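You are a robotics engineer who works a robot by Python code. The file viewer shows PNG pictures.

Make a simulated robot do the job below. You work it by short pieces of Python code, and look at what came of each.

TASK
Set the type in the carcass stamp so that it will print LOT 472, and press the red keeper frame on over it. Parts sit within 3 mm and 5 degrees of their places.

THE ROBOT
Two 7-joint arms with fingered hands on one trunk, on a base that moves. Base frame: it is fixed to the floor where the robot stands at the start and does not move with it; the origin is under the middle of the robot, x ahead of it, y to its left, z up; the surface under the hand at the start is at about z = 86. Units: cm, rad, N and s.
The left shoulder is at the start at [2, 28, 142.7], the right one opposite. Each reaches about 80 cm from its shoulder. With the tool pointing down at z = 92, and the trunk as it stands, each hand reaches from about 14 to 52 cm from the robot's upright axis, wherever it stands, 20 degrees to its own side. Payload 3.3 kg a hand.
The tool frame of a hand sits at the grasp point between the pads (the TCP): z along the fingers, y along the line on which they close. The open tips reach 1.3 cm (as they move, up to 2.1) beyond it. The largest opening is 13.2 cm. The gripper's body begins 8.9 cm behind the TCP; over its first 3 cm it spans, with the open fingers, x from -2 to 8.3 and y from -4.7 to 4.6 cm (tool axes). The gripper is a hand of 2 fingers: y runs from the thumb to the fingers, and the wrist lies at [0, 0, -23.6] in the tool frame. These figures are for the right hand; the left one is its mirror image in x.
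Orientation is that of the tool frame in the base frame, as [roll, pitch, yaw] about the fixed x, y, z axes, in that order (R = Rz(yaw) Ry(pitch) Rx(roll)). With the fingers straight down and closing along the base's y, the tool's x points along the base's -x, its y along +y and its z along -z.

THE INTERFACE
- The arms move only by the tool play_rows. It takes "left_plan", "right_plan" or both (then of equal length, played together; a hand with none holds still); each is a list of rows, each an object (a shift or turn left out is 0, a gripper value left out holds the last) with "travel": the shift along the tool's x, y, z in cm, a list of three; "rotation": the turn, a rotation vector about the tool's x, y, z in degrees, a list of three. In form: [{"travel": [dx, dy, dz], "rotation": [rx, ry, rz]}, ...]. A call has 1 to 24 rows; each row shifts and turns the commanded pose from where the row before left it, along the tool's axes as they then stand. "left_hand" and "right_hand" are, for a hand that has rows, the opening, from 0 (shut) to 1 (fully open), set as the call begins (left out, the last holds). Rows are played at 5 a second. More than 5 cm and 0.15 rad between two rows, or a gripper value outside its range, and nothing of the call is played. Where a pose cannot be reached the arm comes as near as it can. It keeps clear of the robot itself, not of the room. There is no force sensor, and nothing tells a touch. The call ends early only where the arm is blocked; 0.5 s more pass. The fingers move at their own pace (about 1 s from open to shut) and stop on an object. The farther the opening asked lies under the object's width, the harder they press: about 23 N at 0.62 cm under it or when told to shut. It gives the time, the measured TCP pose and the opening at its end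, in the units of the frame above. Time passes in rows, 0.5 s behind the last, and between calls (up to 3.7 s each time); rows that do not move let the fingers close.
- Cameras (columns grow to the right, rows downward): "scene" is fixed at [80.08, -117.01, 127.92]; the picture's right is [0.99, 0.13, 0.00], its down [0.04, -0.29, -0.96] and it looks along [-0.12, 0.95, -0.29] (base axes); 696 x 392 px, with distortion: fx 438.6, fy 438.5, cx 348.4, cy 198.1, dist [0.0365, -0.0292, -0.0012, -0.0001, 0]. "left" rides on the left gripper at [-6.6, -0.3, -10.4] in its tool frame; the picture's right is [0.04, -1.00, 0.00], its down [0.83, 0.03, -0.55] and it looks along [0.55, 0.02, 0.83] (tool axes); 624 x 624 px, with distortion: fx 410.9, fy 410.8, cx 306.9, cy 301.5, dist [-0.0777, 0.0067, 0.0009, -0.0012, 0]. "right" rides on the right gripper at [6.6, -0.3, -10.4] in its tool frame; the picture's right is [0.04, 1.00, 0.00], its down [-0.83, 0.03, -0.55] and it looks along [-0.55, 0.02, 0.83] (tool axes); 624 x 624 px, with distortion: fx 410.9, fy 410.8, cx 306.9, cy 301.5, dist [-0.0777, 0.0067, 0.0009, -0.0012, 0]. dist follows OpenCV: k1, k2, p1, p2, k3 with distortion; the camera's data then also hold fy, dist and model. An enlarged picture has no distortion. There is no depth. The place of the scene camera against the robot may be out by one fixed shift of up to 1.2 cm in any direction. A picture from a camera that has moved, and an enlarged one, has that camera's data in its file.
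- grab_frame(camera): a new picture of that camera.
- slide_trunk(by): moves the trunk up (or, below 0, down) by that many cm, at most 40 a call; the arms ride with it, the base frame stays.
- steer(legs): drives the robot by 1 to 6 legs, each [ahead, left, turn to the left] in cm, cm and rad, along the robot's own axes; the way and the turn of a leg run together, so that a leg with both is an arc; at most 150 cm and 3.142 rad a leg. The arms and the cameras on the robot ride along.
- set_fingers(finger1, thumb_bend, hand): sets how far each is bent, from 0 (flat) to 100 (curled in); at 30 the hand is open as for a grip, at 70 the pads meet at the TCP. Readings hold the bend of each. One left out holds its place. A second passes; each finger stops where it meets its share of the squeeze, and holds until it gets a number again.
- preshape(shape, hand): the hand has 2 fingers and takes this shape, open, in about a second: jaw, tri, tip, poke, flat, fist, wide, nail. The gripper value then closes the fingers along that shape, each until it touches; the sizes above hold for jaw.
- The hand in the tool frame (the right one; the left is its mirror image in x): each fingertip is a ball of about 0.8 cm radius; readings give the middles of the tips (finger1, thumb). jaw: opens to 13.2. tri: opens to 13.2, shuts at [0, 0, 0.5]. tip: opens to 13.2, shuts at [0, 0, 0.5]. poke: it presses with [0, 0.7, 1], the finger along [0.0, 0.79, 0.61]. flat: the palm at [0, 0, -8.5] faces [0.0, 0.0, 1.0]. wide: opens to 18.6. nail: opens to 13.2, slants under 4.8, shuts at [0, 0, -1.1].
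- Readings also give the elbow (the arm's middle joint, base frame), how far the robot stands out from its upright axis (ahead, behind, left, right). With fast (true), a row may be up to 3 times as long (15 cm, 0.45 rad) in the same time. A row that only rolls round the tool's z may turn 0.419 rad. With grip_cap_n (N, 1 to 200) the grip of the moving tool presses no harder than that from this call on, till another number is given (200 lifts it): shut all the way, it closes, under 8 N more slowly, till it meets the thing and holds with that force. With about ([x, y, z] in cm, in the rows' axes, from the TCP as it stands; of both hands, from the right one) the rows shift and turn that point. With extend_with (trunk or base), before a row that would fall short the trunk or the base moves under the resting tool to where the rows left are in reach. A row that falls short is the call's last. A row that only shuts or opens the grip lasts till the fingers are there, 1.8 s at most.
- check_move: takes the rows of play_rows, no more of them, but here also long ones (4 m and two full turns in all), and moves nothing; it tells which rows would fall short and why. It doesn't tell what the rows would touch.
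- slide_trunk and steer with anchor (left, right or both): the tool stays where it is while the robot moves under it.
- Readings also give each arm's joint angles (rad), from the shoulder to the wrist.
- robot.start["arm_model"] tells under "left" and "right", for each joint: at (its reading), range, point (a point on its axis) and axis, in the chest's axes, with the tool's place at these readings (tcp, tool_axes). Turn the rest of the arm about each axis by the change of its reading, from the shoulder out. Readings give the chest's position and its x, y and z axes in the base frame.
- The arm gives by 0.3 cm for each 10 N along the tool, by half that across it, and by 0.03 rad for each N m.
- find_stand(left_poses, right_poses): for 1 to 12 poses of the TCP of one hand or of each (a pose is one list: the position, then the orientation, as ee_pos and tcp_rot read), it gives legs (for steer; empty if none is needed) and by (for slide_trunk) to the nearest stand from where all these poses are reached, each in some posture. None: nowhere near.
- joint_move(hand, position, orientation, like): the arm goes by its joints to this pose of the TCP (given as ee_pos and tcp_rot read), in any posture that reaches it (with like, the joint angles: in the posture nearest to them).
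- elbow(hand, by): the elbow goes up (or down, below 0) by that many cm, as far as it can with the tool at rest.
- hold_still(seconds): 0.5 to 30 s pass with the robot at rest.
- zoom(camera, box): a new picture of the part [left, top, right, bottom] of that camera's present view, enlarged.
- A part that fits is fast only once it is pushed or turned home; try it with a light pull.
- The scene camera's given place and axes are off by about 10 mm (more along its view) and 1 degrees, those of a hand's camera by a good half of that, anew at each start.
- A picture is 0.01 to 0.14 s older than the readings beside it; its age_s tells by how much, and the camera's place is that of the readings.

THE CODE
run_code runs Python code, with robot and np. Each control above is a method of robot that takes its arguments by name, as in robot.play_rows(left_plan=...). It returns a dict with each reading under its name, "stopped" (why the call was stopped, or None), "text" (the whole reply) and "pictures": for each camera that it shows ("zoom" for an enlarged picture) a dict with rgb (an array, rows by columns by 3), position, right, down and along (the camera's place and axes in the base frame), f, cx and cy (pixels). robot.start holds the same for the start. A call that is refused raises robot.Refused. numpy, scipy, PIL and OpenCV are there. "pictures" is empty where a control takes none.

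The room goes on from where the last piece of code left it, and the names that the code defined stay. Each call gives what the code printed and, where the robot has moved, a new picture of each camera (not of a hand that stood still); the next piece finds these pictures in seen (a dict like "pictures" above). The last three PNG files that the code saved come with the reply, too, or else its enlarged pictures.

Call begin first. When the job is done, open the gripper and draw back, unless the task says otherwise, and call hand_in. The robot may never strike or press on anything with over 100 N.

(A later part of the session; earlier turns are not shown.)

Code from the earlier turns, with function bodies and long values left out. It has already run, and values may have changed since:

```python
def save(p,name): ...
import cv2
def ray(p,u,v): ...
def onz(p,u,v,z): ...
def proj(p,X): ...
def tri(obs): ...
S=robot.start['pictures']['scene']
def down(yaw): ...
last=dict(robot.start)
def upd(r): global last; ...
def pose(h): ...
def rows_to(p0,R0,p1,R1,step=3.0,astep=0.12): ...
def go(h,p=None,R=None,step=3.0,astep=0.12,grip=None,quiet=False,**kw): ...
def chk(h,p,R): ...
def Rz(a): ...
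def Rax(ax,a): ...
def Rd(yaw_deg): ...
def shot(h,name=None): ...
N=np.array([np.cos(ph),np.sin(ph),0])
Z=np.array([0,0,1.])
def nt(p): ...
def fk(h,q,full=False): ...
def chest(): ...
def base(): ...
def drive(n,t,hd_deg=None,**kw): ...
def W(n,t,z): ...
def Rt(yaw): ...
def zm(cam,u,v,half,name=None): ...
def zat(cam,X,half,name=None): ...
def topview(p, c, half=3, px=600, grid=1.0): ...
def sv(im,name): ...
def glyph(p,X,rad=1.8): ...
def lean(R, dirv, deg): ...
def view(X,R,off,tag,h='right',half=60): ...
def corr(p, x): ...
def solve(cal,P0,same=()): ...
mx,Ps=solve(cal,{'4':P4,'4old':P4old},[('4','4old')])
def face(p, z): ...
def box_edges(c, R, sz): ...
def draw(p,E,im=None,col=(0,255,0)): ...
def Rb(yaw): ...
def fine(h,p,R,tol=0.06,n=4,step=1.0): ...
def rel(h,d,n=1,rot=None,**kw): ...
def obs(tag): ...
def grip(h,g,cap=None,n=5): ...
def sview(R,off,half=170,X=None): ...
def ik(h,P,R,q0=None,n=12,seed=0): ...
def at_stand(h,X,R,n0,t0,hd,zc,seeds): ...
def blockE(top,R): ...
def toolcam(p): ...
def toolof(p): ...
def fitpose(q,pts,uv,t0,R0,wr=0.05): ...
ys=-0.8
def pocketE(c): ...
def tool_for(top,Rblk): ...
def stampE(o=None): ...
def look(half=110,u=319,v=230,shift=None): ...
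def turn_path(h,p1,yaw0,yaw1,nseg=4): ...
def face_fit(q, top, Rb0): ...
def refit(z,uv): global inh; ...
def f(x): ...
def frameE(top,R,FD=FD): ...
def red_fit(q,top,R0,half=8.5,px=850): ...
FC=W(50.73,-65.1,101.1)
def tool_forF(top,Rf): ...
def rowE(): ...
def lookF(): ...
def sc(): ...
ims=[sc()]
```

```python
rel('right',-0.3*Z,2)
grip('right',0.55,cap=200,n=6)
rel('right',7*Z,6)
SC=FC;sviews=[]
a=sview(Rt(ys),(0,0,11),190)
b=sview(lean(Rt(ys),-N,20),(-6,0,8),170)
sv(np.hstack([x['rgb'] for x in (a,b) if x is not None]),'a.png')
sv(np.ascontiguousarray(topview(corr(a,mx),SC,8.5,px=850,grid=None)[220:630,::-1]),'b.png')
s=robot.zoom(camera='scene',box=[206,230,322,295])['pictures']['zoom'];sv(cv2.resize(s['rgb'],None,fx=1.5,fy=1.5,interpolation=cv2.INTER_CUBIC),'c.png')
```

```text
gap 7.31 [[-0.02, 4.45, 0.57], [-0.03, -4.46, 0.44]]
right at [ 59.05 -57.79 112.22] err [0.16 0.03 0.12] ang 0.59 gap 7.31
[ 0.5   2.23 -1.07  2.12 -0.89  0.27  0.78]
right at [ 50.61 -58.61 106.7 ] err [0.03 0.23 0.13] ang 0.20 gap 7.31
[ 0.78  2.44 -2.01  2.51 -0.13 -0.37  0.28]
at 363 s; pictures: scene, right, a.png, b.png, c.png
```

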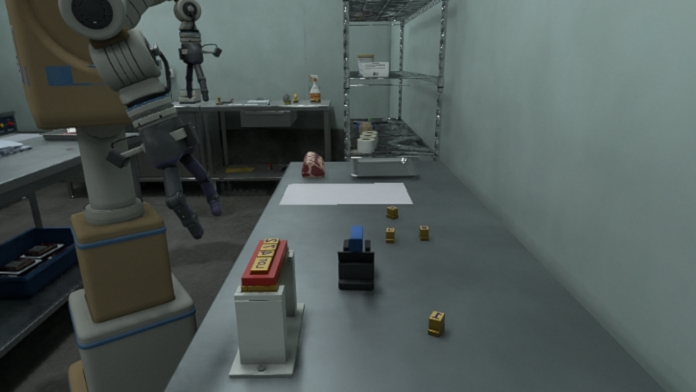

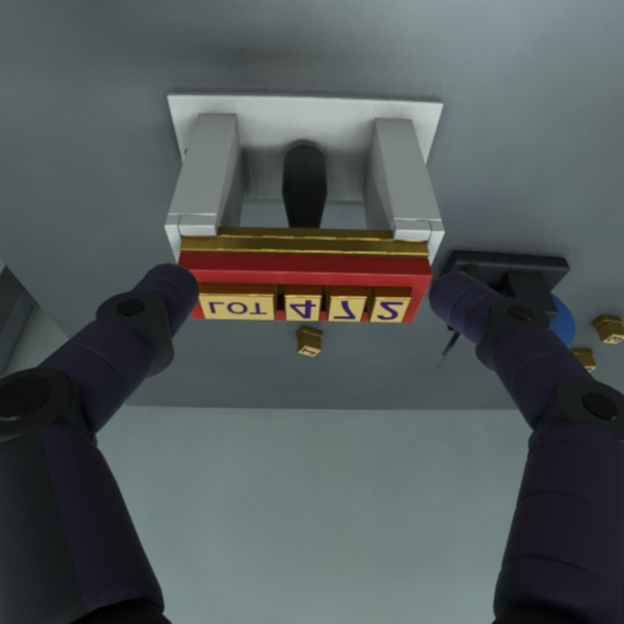

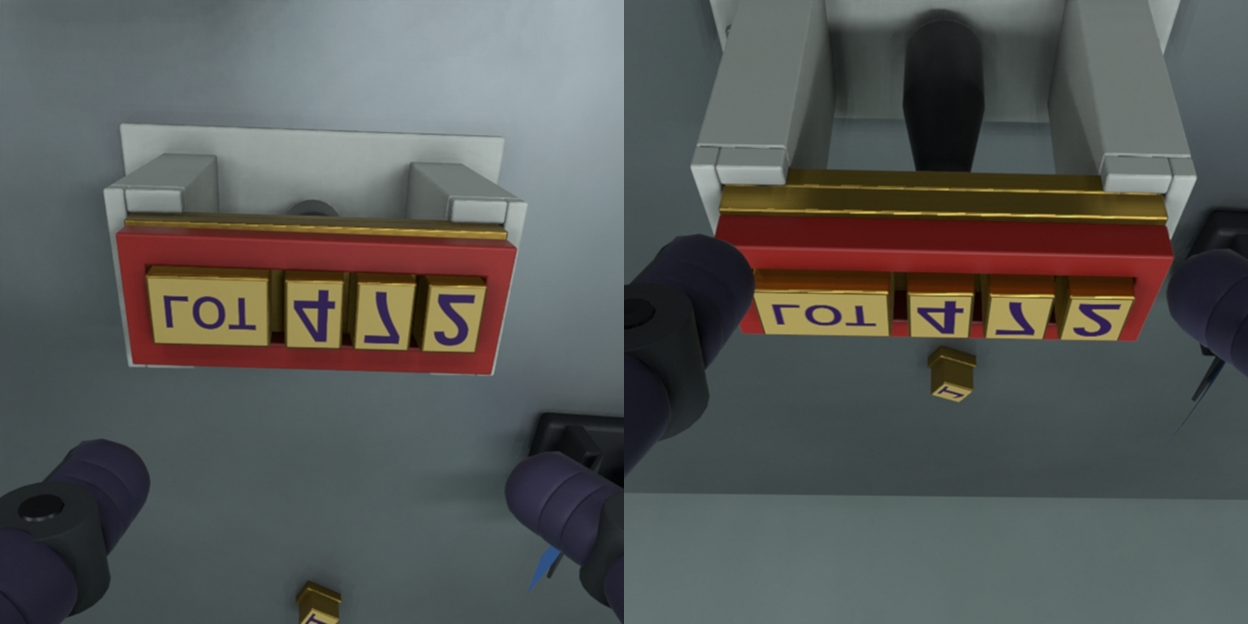

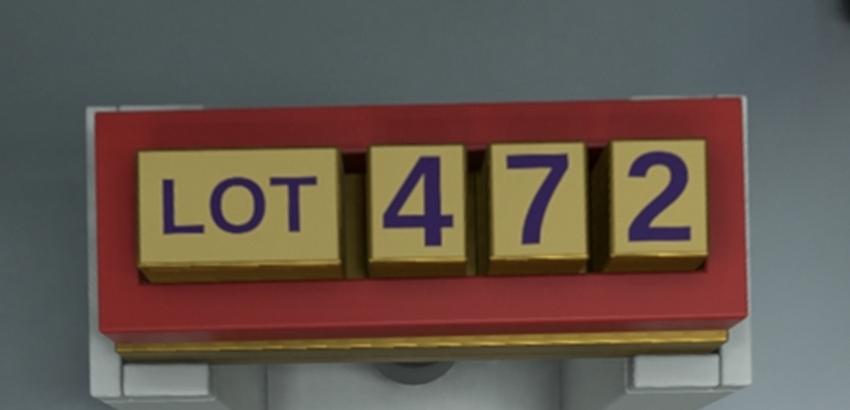

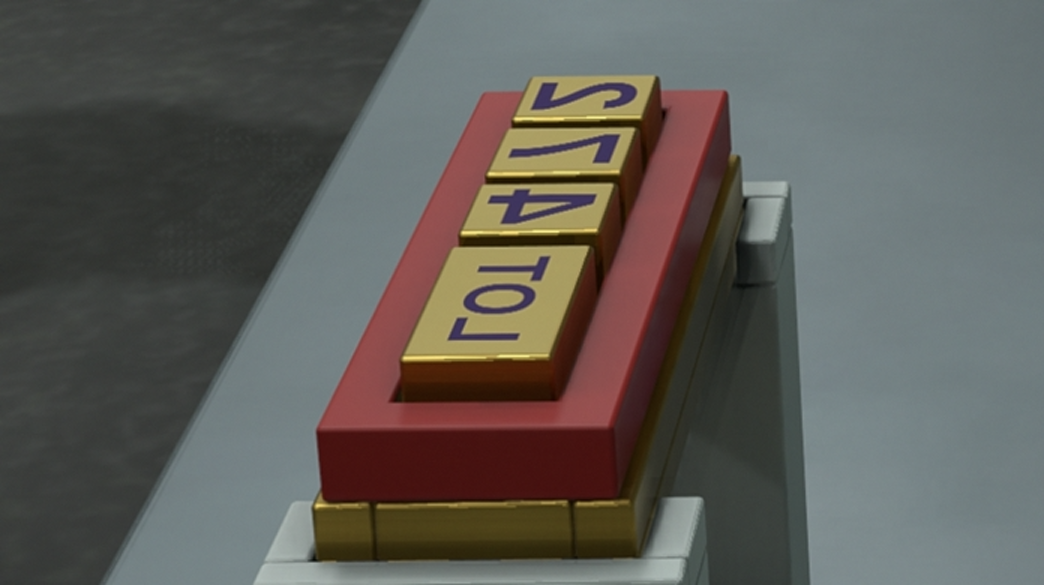

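```python
go('right',W(55,-52,120),Rt(0),grip=1.0)
drive(-2,-22)
upd(robot.hold_still(seconds=2))
s=robot.grab_frame(camera='scene')['pictures']['scene']
A=np.asarray(S['rgb'])[140:392,200:620];B=np.asarray(s['rgb'])[140:392,200:620]
sv(cv2.resize(np.hstack([A,B]).astype(np.uint8),None,fx=2,fy=2,interpolation=cv2.INTER_CUBIC),'a.png')
print(nt(pose('right')[0]),last['right_finger_gap'])
```

```text
right at [ 51.17 -58.42 107.01] err [-10.22 -14.15 -12.99] ang 19.50 gap 12.11
base n,t [ -1.82 -21.97] hd 43.029130414324825
[ 33.94 -61.54 107.07] 13.19
at 368 s; pictures: scene, right, left, a.png
```

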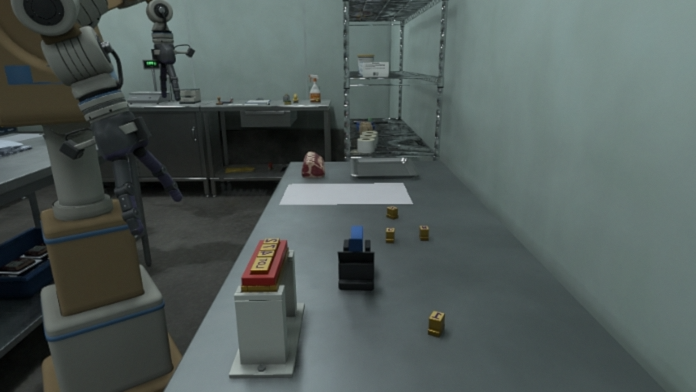

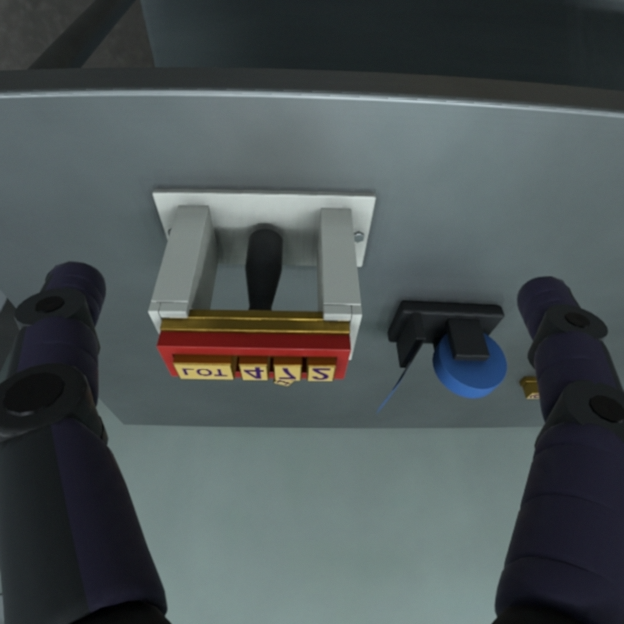

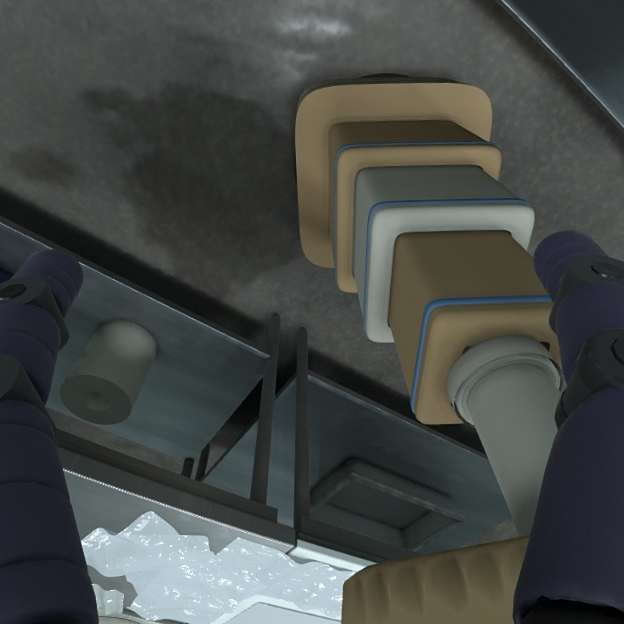

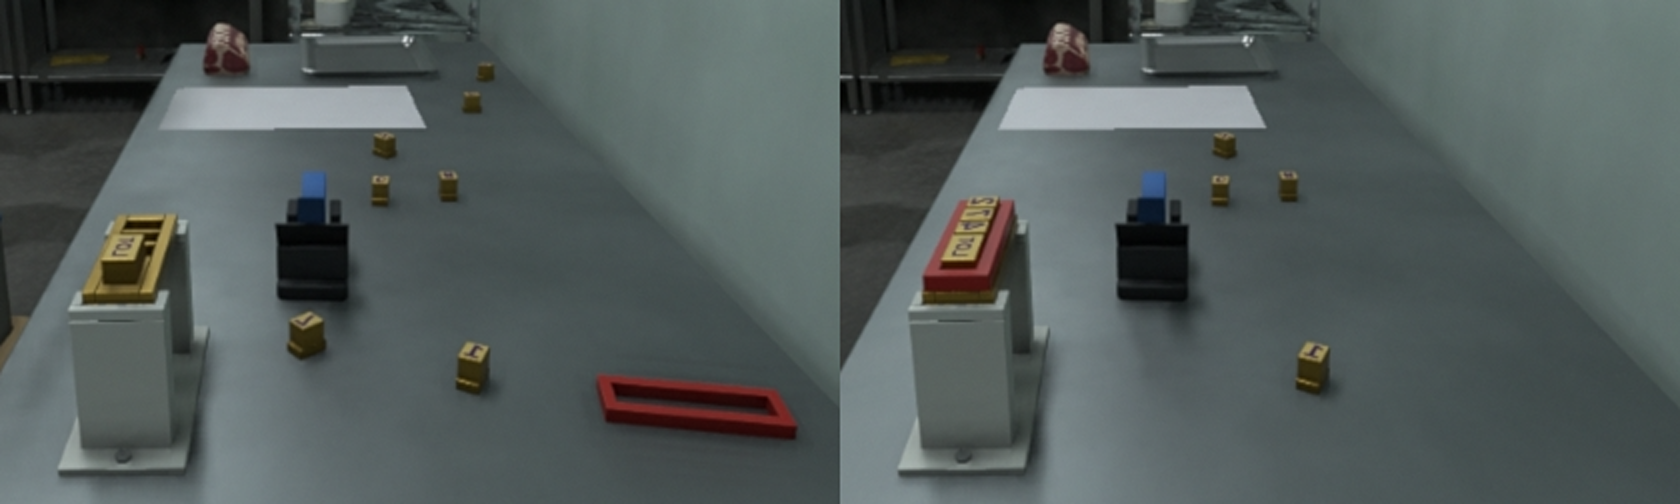

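Request:
hand_in()

```text
Handed in.
```

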